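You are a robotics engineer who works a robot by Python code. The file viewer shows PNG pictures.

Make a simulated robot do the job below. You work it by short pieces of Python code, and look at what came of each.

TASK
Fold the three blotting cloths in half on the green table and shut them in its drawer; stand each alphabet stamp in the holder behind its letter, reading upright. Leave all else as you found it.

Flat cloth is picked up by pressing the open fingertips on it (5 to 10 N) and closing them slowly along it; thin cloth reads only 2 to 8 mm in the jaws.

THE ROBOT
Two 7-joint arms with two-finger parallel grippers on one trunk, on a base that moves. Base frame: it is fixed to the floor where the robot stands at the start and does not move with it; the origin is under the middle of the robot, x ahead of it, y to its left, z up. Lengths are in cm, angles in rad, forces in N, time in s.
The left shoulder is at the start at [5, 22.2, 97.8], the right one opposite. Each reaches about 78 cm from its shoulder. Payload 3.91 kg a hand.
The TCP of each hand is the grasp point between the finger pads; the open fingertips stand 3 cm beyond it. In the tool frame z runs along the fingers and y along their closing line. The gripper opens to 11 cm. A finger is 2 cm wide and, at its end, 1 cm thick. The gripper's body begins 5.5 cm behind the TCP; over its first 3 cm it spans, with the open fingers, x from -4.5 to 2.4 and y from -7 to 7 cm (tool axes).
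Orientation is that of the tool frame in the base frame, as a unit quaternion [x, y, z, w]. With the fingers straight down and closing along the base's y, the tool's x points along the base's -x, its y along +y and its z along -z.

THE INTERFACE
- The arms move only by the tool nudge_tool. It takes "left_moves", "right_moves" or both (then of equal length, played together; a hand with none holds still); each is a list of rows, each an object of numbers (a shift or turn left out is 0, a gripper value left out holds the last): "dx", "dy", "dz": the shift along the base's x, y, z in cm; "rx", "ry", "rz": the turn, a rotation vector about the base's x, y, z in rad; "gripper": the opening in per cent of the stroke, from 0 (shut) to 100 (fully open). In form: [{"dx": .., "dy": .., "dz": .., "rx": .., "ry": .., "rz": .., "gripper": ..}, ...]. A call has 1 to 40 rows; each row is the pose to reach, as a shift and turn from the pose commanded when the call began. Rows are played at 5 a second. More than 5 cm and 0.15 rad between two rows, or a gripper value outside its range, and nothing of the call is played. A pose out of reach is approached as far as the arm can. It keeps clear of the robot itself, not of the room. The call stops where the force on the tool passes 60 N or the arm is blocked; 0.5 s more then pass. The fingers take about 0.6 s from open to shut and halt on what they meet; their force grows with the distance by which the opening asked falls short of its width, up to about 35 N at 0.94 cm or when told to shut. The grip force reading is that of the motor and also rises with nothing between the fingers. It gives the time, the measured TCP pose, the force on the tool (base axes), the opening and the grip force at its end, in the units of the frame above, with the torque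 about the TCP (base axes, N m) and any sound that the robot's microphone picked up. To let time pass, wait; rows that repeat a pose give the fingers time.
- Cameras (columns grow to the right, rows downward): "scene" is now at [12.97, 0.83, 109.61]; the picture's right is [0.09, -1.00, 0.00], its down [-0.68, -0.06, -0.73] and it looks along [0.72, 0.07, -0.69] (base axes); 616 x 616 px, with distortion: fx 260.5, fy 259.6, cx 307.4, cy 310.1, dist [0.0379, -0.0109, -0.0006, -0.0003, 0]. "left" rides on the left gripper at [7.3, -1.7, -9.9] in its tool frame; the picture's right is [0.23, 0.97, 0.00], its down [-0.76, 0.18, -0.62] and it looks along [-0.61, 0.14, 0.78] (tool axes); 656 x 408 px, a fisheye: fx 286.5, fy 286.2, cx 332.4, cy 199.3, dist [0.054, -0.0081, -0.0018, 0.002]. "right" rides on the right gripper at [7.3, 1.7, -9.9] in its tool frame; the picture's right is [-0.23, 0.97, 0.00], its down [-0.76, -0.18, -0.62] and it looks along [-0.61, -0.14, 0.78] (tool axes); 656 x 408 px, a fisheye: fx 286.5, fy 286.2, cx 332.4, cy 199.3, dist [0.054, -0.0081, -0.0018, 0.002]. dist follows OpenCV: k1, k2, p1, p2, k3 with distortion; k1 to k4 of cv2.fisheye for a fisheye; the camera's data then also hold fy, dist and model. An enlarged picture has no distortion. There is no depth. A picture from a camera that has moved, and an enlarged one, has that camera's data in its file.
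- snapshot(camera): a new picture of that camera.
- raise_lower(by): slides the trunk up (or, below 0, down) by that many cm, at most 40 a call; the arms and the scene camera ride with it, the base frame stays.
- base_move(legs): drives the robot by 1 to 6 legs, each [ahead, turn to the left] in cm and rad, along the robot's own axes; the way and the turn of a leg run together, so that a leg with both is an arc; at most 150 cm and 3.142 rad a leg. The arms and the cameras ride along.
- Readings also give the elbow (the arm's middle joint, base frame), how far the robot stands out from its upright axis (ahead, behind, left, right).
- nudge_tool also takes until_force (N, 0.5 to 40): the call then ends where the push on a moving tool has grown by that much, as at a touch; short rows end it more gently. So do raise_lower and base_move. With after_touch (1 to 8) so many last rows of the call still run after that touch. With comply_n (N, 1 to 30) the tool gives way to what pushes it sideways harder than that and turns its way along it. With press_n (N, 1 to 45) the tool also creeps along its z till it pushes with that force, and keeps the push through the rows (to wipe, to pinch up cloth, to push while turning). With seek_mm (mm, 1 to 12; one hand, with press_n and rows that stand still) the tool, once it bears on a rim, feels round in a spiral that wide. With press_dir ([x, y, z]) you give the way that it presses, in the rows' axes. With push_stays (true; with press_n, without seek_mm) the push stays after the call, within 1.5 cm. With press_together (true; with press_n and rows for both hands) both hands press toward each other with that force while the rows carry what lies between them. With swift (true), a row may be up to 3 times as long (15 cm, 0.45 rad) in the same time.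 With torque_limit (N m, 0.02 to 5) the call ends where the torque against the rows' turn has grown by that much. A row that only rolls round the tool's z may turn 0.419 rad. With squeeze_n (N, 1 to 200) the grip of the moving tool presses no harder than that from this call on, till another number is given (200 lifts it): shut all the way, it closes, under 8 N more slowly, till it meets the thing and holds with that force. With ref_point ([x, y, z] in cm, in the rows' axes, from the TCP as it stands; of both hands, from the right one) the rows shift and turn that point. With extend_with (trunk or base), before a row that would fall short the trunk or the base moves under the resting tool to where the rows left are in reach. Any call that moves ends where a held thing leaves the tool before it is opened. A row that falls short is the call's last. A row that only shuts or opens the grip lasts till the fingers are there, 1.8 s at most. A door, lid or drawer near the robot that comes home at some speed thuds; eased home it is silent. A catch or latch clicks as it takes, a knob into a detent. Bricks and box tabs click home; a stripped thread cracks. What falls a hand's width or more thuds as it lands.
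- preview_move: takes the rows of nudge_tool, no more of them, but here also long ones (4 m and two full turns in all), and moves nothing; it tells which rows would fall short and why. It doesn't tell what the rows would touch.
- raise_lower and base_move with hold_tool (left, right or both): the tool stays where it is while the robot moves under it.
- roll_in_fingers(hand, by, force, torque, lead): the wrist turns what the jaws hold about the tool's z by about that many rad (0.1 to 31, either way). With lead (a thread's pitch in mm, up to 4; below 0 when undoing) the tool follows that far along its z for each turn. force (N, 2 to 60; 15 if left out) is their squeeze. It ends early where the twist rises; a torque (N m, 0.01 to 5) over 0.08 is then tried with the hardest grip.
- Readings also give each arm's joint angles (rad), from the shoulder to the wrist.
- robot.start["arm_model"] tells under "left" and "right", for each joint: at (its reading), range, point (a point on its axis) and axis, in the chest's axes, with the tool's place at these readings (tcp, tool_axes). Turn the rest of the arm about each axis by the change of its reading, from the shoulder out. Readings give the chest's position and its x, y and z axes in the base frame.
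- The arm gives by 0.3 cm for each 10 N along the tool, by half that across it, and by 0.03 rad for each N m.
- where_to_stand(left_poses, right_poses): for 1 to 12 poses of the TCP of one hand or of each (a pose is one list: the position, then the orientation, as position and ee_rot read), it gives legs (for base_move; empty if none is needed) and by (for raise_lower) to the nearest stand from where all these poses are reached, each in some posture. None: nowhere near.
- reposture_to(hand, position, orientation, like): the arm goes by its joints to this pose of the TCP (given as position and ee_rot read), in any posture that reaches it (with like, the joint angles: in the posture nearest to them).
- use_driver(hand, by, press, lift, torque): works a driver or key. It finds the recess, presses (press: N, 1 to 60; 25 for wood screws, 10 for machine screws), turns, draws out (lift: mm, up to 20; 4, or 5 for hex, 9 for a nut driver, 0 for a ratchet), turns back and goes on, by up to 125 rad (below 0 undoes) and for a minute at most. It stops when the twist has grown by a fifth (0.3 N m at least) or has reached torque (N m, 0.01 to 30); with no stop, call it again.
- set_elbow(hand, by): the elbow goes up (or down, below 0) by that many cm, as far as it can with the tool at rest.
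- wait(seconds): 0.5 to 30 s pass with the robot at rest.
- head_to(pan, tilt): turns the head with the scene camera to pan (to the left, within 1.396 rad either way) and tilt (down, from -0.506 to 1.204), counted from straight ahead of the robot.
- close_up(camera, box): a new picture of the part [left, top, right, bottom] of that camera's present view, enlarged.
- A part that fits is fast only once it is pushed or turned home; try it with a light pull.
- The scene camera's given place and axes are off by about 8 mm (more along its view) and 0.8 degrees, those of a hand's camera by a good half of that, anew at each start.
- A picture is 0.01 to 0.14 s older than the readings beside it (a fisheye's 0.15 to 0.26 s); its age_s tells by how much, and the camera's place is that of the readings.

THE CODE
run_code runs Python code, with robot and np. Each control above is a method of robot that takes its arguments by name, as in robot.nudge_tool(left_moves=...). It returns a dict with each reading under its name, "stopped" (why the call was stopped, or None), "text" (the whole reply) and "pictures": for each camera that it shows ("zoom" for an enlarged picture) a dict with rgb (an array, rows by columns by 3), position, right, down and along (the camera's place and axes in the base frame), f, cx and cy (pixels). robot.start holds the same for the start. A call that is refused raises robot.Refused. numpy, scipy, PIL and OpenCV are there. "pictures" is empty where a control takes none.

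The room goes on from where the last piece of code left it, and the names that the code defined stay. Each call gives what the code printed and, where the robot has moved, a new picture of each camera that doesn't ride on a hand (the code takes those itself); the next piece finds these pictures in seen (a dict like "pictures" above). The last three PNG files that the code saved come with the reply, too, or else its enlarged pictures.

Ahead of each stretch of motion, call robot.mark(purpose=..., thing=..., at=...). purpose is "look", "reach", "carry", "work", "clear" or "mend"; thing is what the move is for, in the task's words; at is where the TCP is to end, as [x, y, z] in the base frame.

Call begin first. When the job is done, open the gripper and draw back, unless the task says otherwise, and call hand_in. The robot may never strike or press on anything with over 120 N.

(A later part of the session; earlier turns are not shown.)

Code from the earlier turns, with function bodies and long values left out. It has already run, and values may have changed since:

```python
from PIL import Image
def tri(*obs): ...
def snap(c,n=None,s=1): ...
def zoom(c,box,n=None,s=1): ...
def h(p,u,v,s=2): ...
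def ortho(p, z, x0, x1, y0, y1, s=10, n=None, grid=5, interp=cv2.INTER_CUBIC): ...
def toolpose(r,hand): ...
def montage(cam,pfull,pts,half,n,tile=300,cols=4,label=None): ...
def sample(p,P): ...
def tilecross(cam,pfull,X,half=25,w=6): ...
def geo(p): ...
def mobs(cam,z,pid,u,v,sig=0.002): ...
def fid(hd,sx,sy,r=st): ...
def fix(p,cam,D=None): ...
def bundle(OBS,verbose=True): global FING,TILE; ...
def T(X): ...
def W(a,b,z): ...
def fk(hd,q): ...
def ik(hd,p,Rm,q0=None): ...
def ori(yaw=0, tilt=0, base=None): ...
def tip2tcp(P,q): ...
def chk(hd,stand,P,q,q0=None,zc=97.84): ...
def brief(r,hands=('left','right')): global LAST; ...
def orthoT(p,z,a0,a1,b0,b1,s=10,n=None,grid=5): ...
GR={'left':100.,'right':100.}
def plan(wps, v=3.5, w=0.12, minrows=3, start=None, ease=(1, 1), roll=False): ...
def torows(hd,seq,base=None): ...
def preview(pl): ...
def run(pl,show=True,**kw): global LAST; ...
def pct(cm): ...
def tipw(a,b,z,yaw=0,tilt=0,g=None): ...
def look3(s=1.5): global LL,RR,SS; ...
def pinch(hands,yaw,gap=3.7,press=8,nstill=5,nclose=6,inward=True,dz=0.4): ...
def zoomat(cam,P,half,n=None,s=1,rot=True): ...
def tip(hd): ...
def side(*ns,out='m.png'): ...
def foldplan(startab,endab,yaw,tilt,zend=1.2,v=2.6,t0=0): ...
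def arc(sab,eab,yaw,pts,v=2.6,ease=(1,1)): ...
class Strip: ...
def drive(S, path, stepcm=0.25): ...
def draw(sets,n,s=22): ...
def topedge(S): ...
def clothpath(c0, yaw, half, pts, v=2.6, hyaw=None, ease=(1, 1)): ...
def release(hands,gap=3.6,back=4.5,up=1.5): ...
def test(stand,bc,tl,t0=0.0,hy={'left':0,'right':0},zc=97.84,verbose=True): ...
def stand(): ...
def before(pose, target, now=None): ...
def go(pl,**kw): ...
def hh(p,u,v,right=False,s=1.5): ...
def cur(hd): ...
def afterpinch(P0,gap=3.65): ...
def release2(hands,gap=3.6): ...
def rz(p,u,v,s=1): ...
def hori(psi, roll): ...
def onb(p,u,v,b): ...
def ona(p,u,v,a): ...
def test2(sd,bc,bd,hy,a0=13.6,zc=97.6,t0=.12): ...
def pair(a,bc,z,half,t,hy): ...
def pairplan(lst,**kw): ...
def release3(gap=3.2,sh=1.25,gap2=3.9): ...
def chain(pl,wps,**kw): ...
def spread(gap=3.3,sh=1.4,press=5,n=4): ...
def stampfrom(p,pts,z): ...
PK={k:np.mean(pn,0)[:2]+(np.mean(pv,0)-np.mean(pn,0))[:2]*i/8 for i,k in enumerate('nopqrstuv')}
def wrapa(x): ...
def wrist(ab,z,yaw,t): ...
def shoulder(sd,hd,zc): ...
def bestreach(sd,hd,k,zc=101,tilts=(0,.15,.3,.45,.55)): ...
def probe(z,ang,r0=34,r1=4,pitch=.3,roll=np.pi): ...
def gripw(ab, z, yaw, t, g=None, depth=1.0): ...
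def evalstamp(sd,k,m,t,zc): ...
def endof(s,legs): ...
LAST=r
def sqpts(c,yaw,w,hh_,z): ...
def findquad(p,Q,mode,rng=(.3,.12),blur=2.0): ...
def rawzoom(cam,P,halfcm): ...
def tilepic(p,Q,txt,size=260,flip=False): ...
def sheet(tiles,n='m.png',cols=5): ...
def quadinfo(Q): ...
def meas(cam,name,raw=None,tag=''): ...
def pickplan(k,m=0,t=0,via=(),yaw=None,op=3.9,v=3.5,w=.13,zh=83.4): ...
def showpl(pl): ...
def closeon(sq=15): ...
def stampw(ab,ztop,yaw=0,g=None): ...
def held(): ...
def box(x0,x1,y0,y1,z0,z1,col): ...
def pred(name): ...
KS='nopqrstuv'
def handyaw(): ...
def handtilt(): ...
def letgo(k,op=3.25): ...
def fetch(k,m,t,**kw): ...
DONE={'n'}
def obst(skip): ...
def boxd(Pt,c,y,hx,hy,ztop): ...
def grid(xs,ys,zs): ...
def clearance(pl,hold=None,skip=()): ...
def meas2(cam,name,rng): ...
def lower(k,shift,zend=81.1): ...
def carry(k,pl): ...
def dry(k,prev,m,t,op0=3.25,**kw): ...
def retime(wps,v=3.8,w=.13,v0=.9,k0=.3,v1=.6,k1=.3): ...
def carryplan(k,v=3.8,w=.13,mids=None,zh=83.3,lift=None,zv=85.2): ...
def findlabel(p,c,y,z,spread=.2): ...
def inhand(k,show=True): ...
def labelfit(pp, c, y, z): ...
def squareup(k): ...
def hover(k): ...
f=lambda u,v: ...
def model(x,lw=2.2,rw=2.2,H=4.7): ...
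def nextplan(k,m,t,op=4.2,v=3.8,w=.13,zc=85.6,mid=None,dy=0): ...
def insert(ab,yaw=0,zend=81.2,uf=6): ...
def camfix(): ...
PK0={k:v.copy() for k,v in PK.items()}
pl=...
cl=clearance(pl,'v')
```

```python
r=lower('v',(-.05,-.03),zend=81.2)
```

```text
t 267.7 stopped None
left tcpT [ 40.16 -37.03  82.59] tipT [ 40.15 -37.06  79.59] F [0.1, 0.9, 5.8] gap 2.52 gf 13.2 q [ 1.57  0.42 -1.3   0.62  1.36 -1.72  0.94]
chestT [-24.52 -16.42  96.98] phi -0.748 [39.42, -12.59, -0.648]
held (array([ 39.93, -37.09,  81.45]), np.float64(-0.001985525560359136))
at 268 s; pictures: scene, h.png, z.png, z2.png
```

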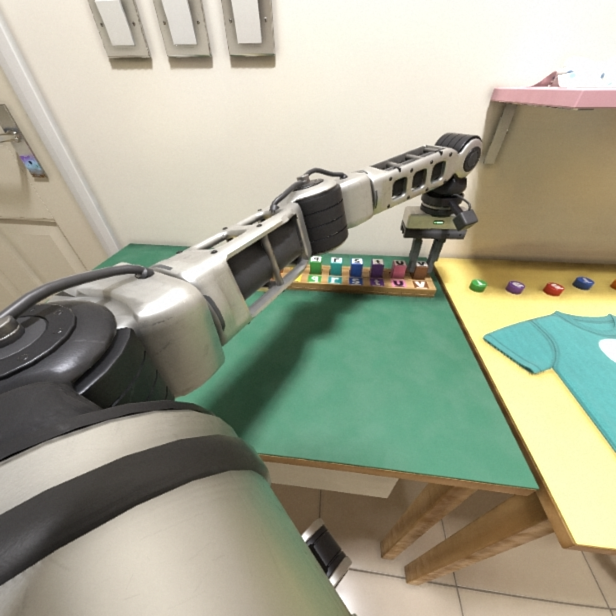

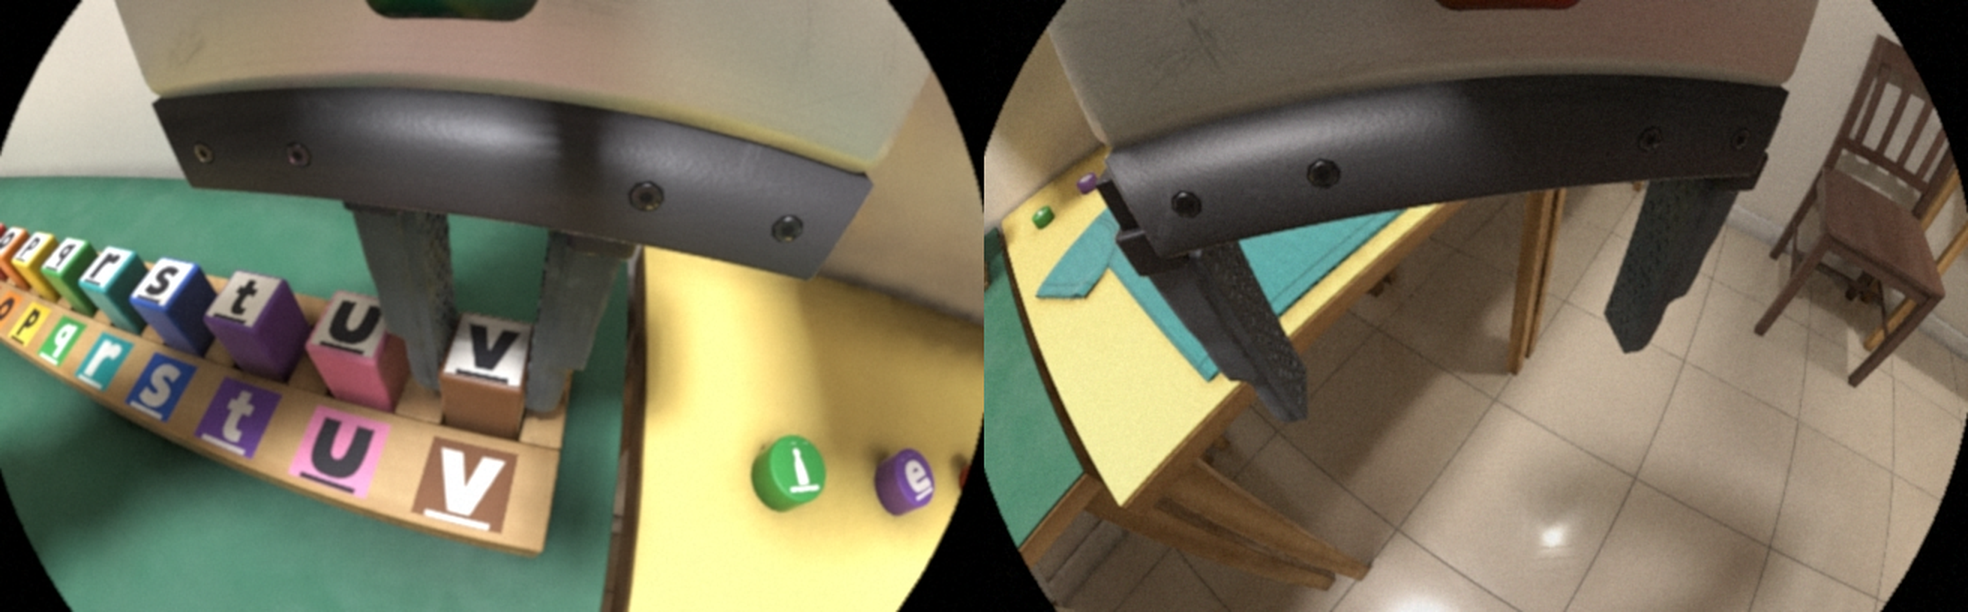

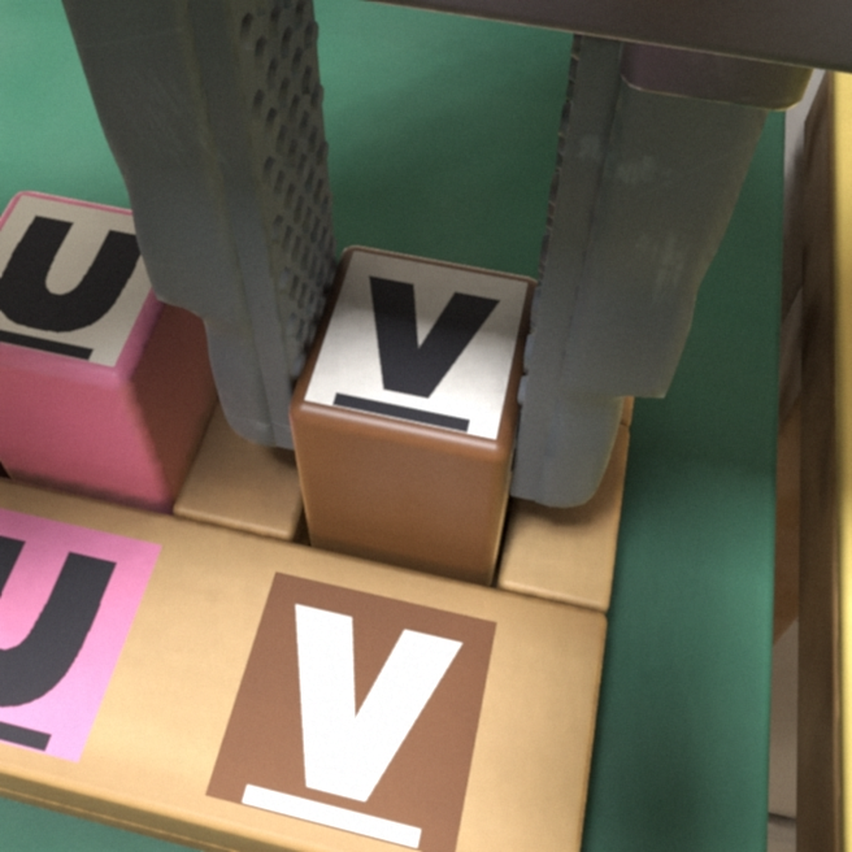

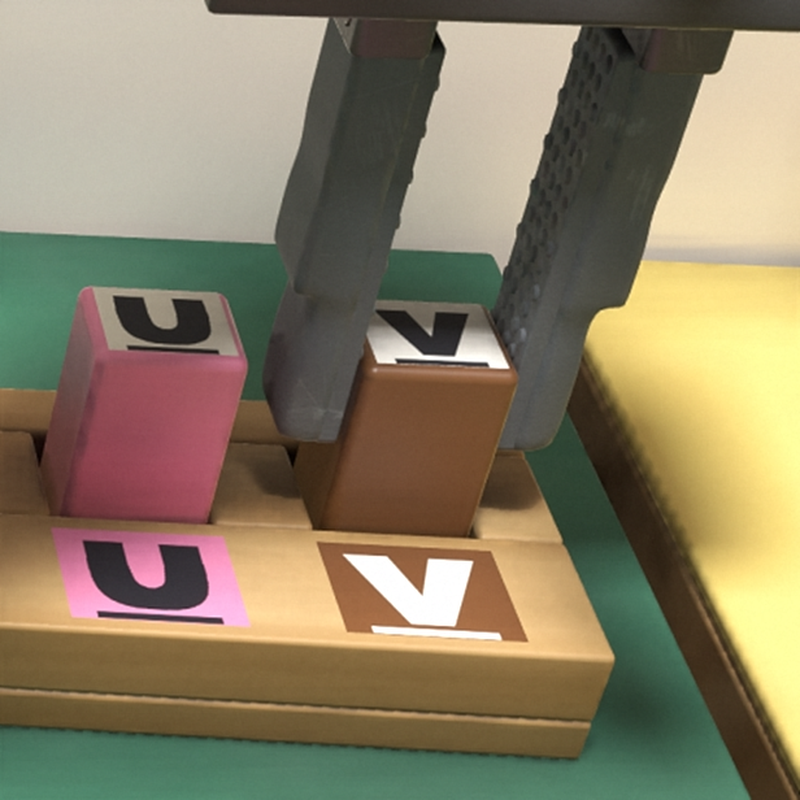

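```python
DONE.add('v');print(LAST['time'],LAST['left_finger_gap'],held())
def backplan():
    p,q=cur('left');g0=GR['left']
    return retime([(p+[0,0,1.3],q,g0),(p+[0,0,3.0],q,g0),tipw(36,-34.5,86.3,-.03,.02,45),tipw(27,-26,89.5,-.05,.1,85),tipw(20,-19,91,0,.15,100)],v=3.6,w=.12,v0=1.0,k0=.35,v1=.5,k1=.45)
g0=GR['left'];GR['left']=pct(3.0);pl=backplan();cl=clearance(pl);GR['left']=g0;print(cl,preview(pl))
p,q=cur('left');robot.mark(purpose='clear',thing='alphabet stamp v',at=[float(x) for x in pl['left'][-1][0]])
run({'left':[(p,q,pct(3.0))]})
r=go(backplan())
look3()
z=zoomat('left',W(39,-18.6,79.5),190,'z.png',2)
z2=zoomat('scene',W(39,-18.6,79.5),105,'z2.png',2)
```

```text
267.7 2.52 (array([ 39.93, -37.09,  81.45]), np.float64(-0.001985525560359136))
{'v': (np.float64(0.21), 0), 'u': (np.float64(0.36), 0), 'holder': (np.float64(1.74), 0)} every row is in reach
t 268.7 stopped None
left tcpT [ 40.17 -37.03  82.59] tipT [ 40.16 -37.06  79.59] F [-0.1, 0.6, 0.9] gap 3.02 gf 0.0 q [ 1.57  0.41 -1.3   0.62  1.36 -1.72  0.94]
chestT [-24.49 -16.43  96.97] phi -0.748 [39.41, -12.59, -0.648]
t 271.9 stopped None
left tcpT [ 19.52 -18.91  93.67] tipT [ 19.99 -18.91  90.71] F [0.3, -0.2, -0.3] gap 10.92 gf 0.1 q [ 1.92  1.17 -1.37  2.16  1.83 -1.95  1.77]
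chestT [-24.49 -16.43  97.  ] phi -0.748 [39.41, -12.59, -0.648]
at 272 s; pictures: scene, h.png, z.png, z2.png
```

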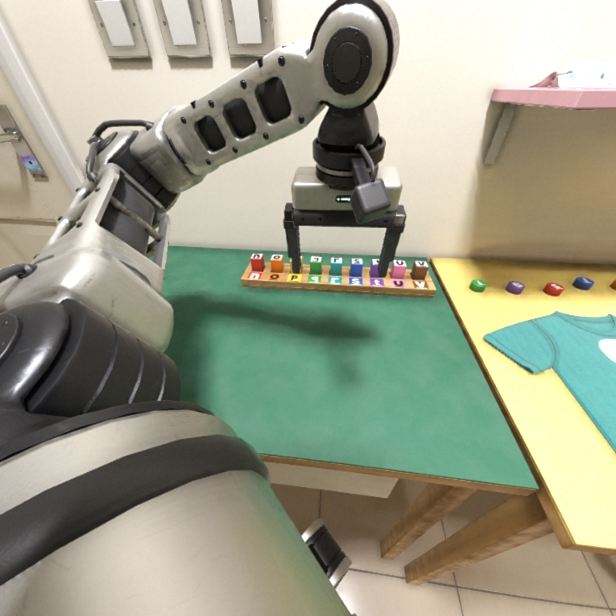

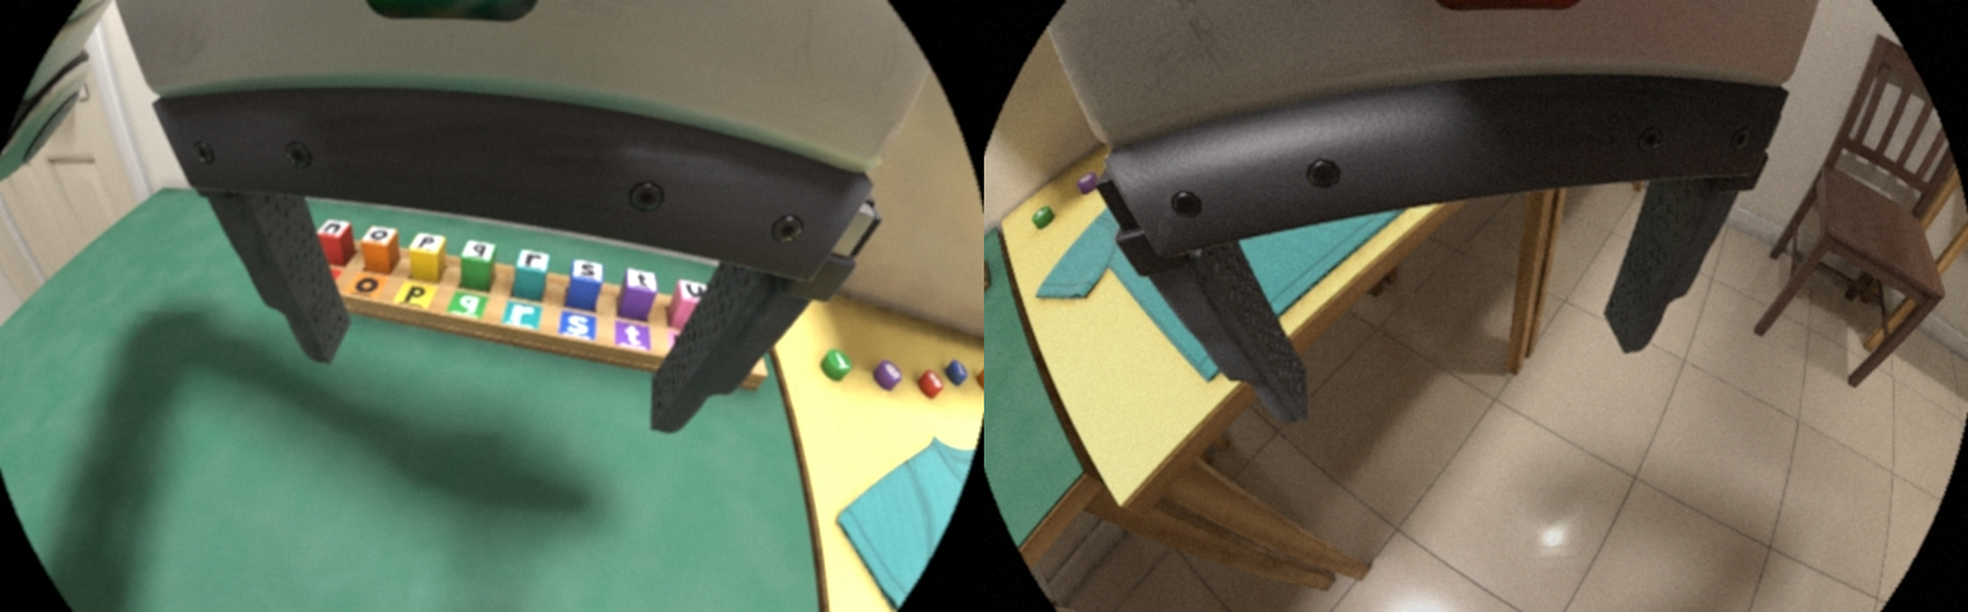

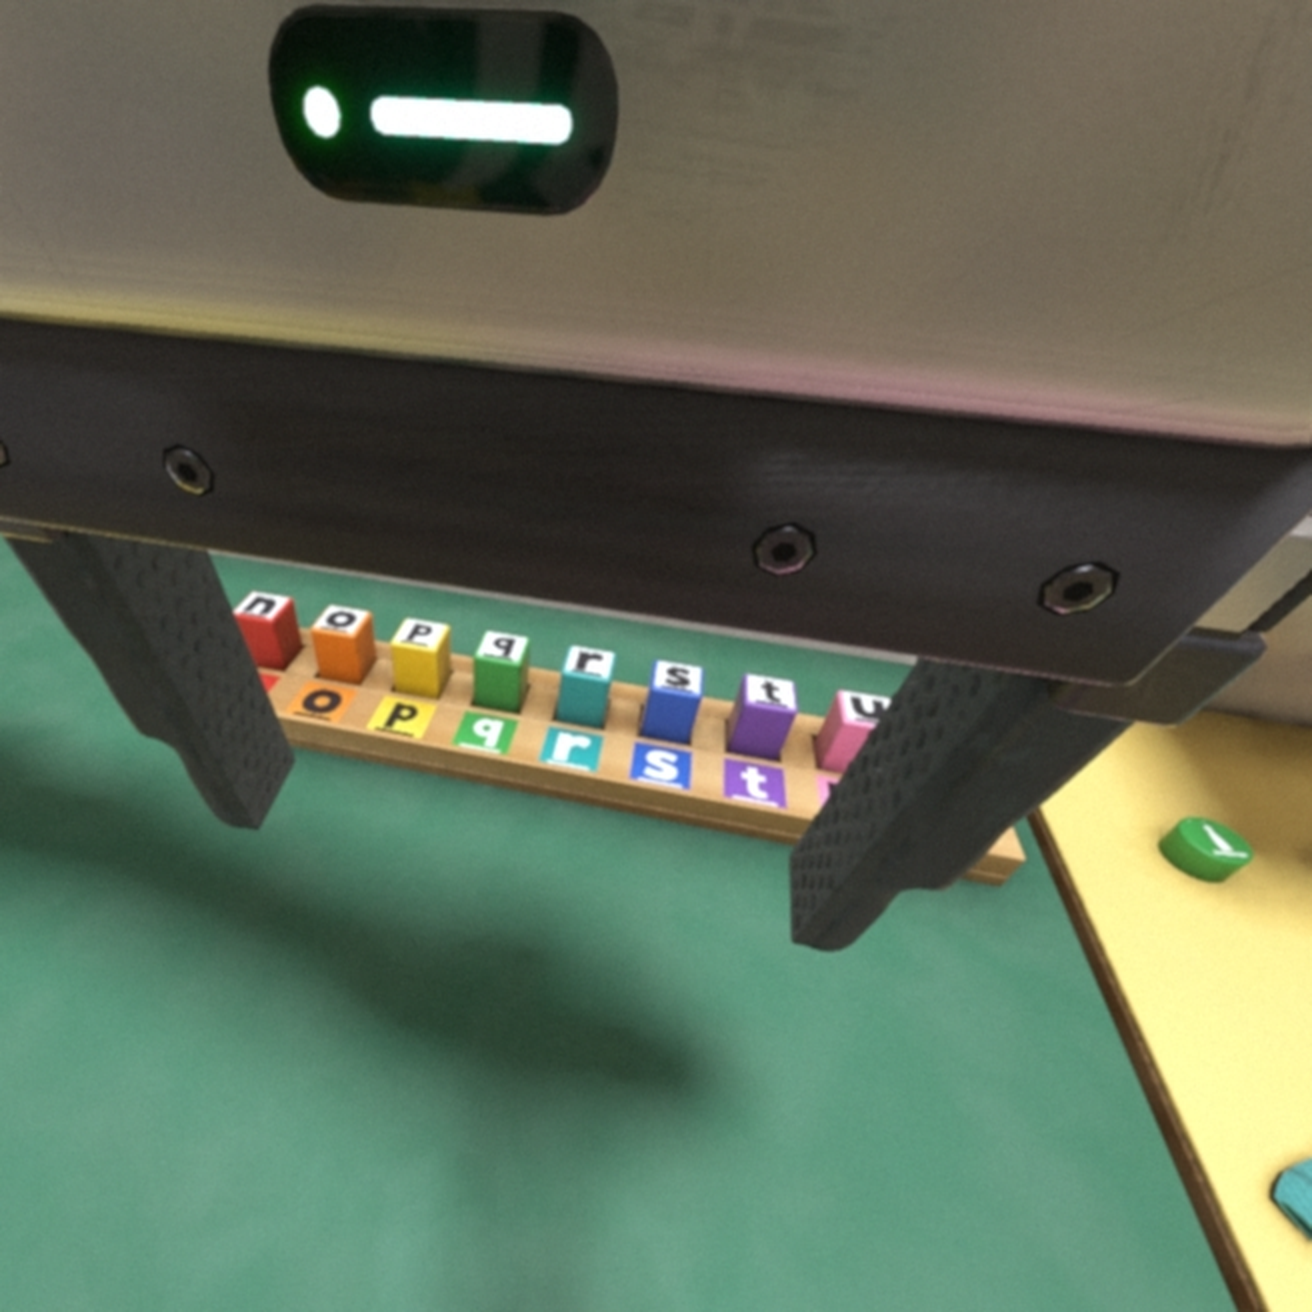

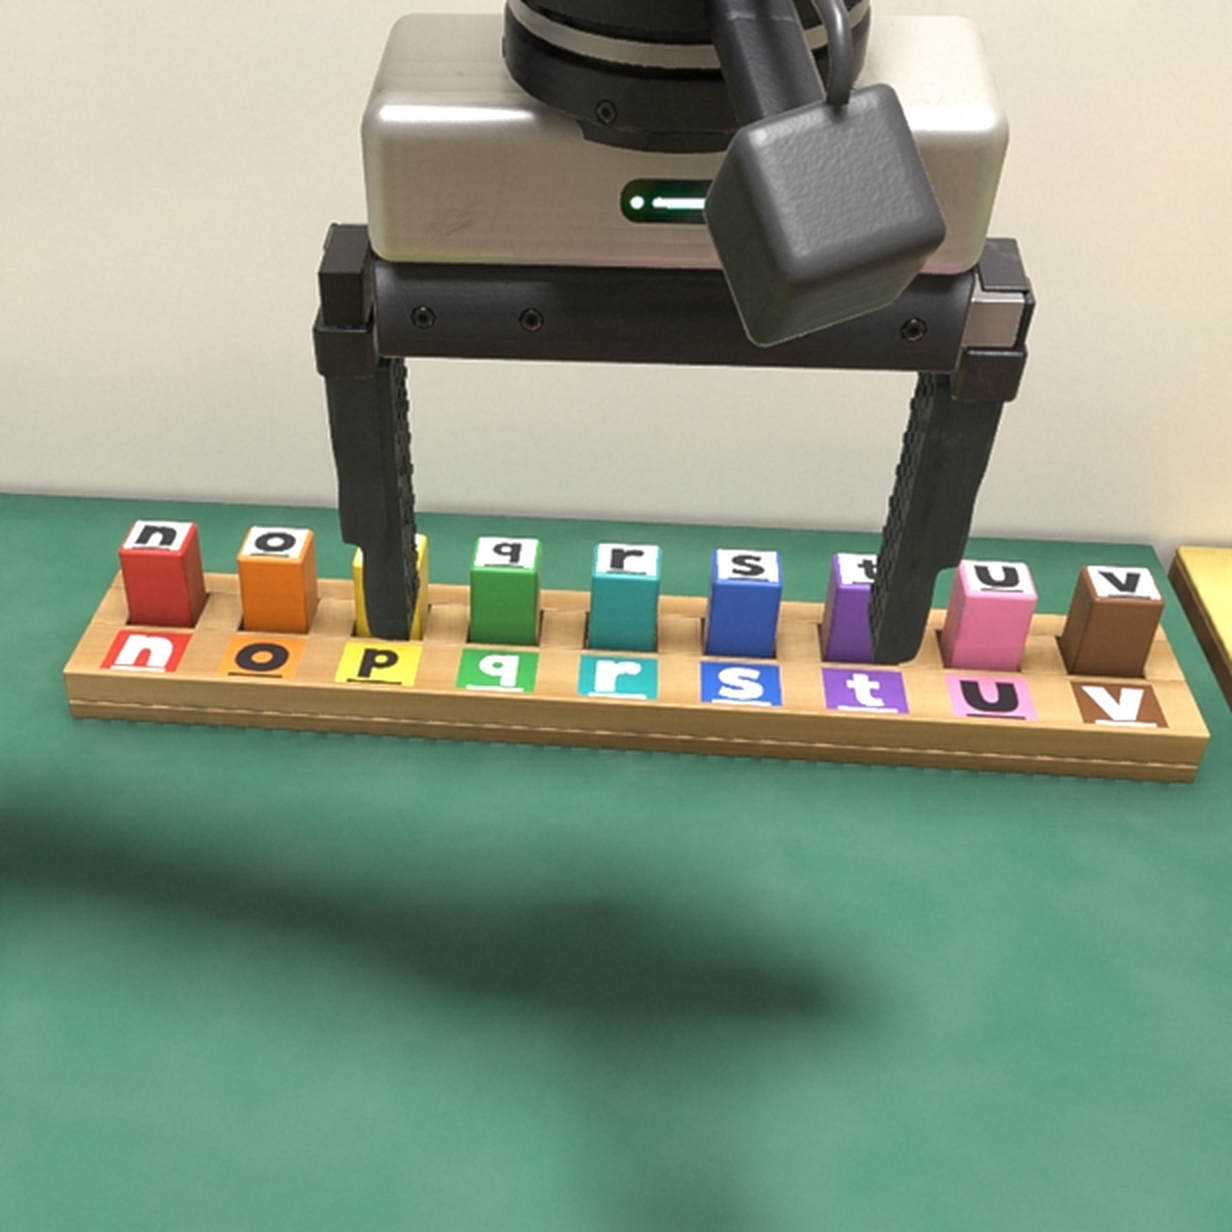

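```python
look3();tl=[]
for k in KS:
    cam='left' if k in 'pt' else 'scene'
    m=meas(cam,'H'+k);tl.append(m['tile'])
sheet(tl)
z=zoomat('scene',W(0,-20,72),90,'z.png',1.6)
z2=zoomat('left',W(39.5,-16,80),140,None);Image.fromarray(z2['rgb'][::-1,::-1]).resize((1312,1312),Image.LANCZOS).crop((0,450,1312,950)).save('z2.png')
```

```text
scene  Hn [39.99 -0.26] 0.1 2.2 2.24 [np.float64(12.8), np.float64(34.4), np.float64(12.8), np.float64(32.7)]
scene  Ho [39.99 -4.98] 0.0 2.21 2.05 [np.float64(10.1), np.float64(29.3), np.float64(12.1), np.float64(29.5)]
left  Hp [39.93 -9.38] 0.0 2.21 2.04 [np.float64(10.1), np.float64(25.1), np.float64(13.3), np.float64(24.7)]
scene  Hq [ 39.94 -14.02] -0.0 2.2 2.24 [np.float64(10.1), np.float64(26.7), np.float64(14.9), np.float64(26.4)]
scene  Hr [ 39.87 -18.65] -0.6 2.2 2.24 [np.float64(11.5), np.float64(30.2), np.float64(14.5), np.float64(31.1)]
scene  Hs [ 39.83 -23.2 ] -0.1 2.21 2.24 [np.float64(12.5), np.float64(35.1), np.float64(14.3), np.float64(35.6)]
left  Ht [ 39.89 -27.62] -0.1 2.21 2.23 [np.float64(10.5), np.float64(28.3), np.float64(14.3), np.float64(28.4)]
scene  Hu [ 39.98 -32.49] -0.0 2.34 2.06 [np.float64(10.2), np.float64(14.7), np.float64(13.9), np.float64(11.6)]
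scene  Hv [ 39.9  -36.96] -0.0 2.21 2.24 [np.float64(11.5), np.float64(27.4), np.float64(13.5), np.float64(28.9)]
at 272 s; pictures: m.png, z.png, z2.png
```

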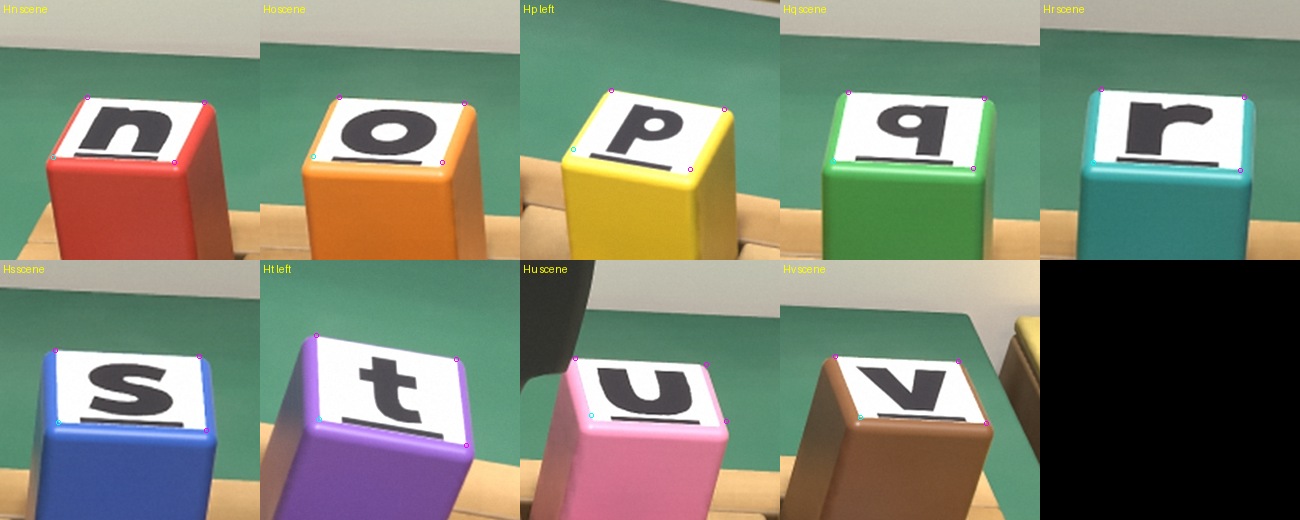

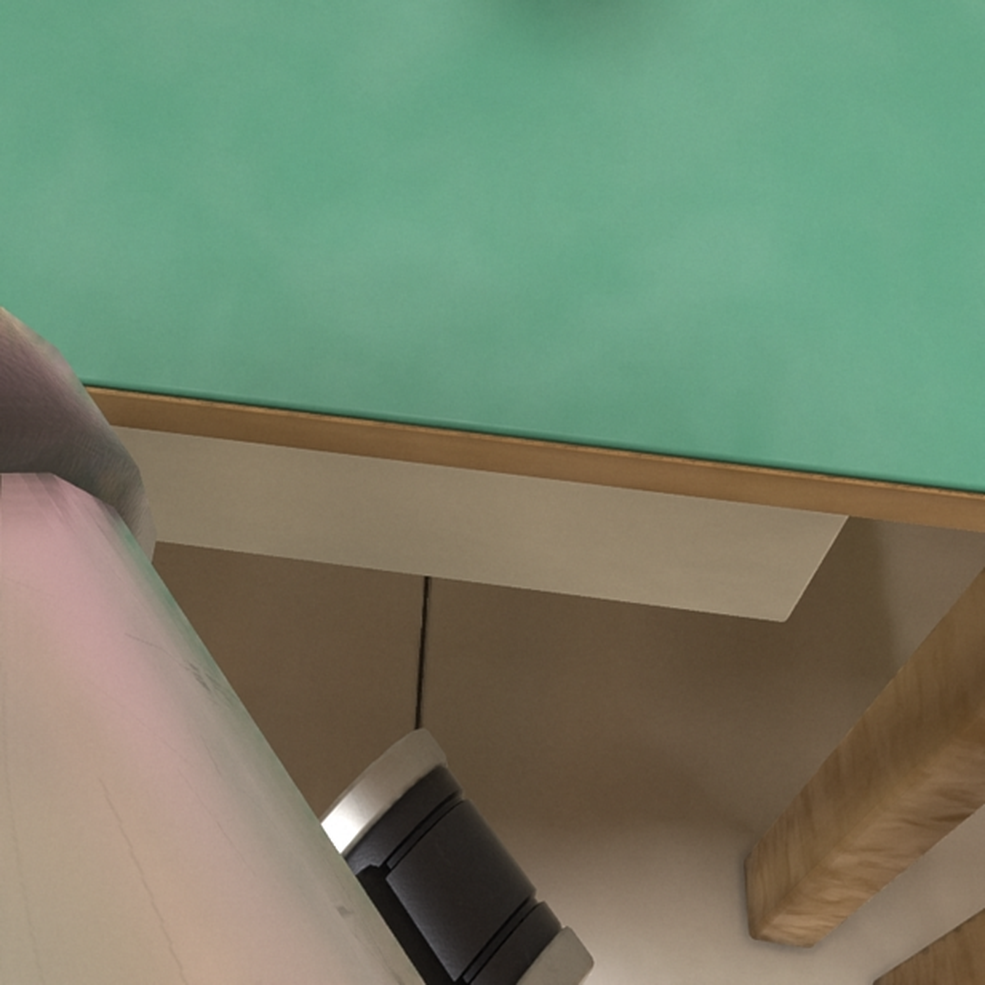

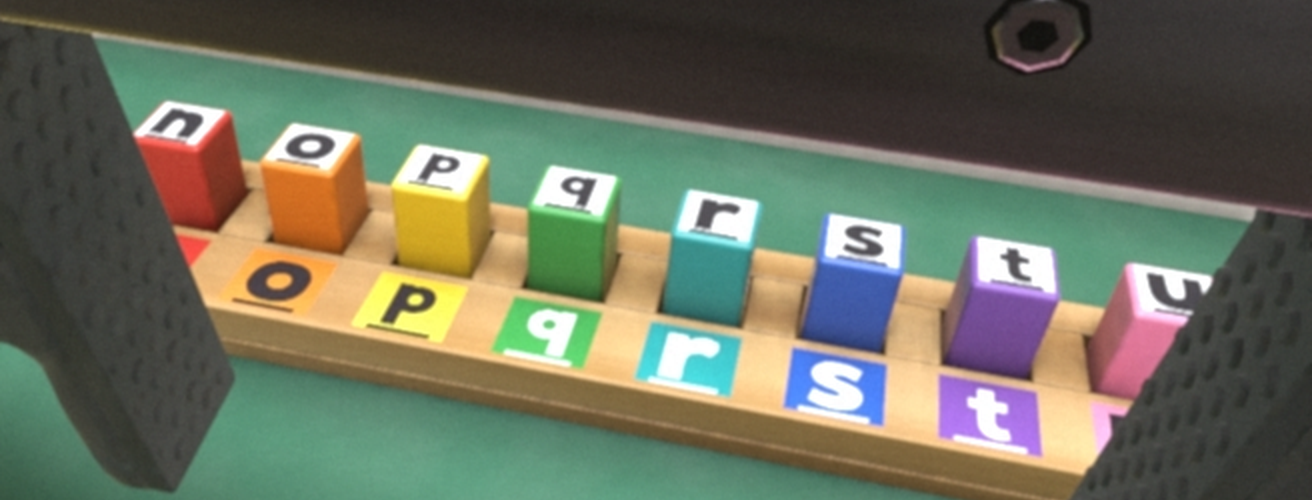

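Request:
hand_in()

```text
Handed in.
```

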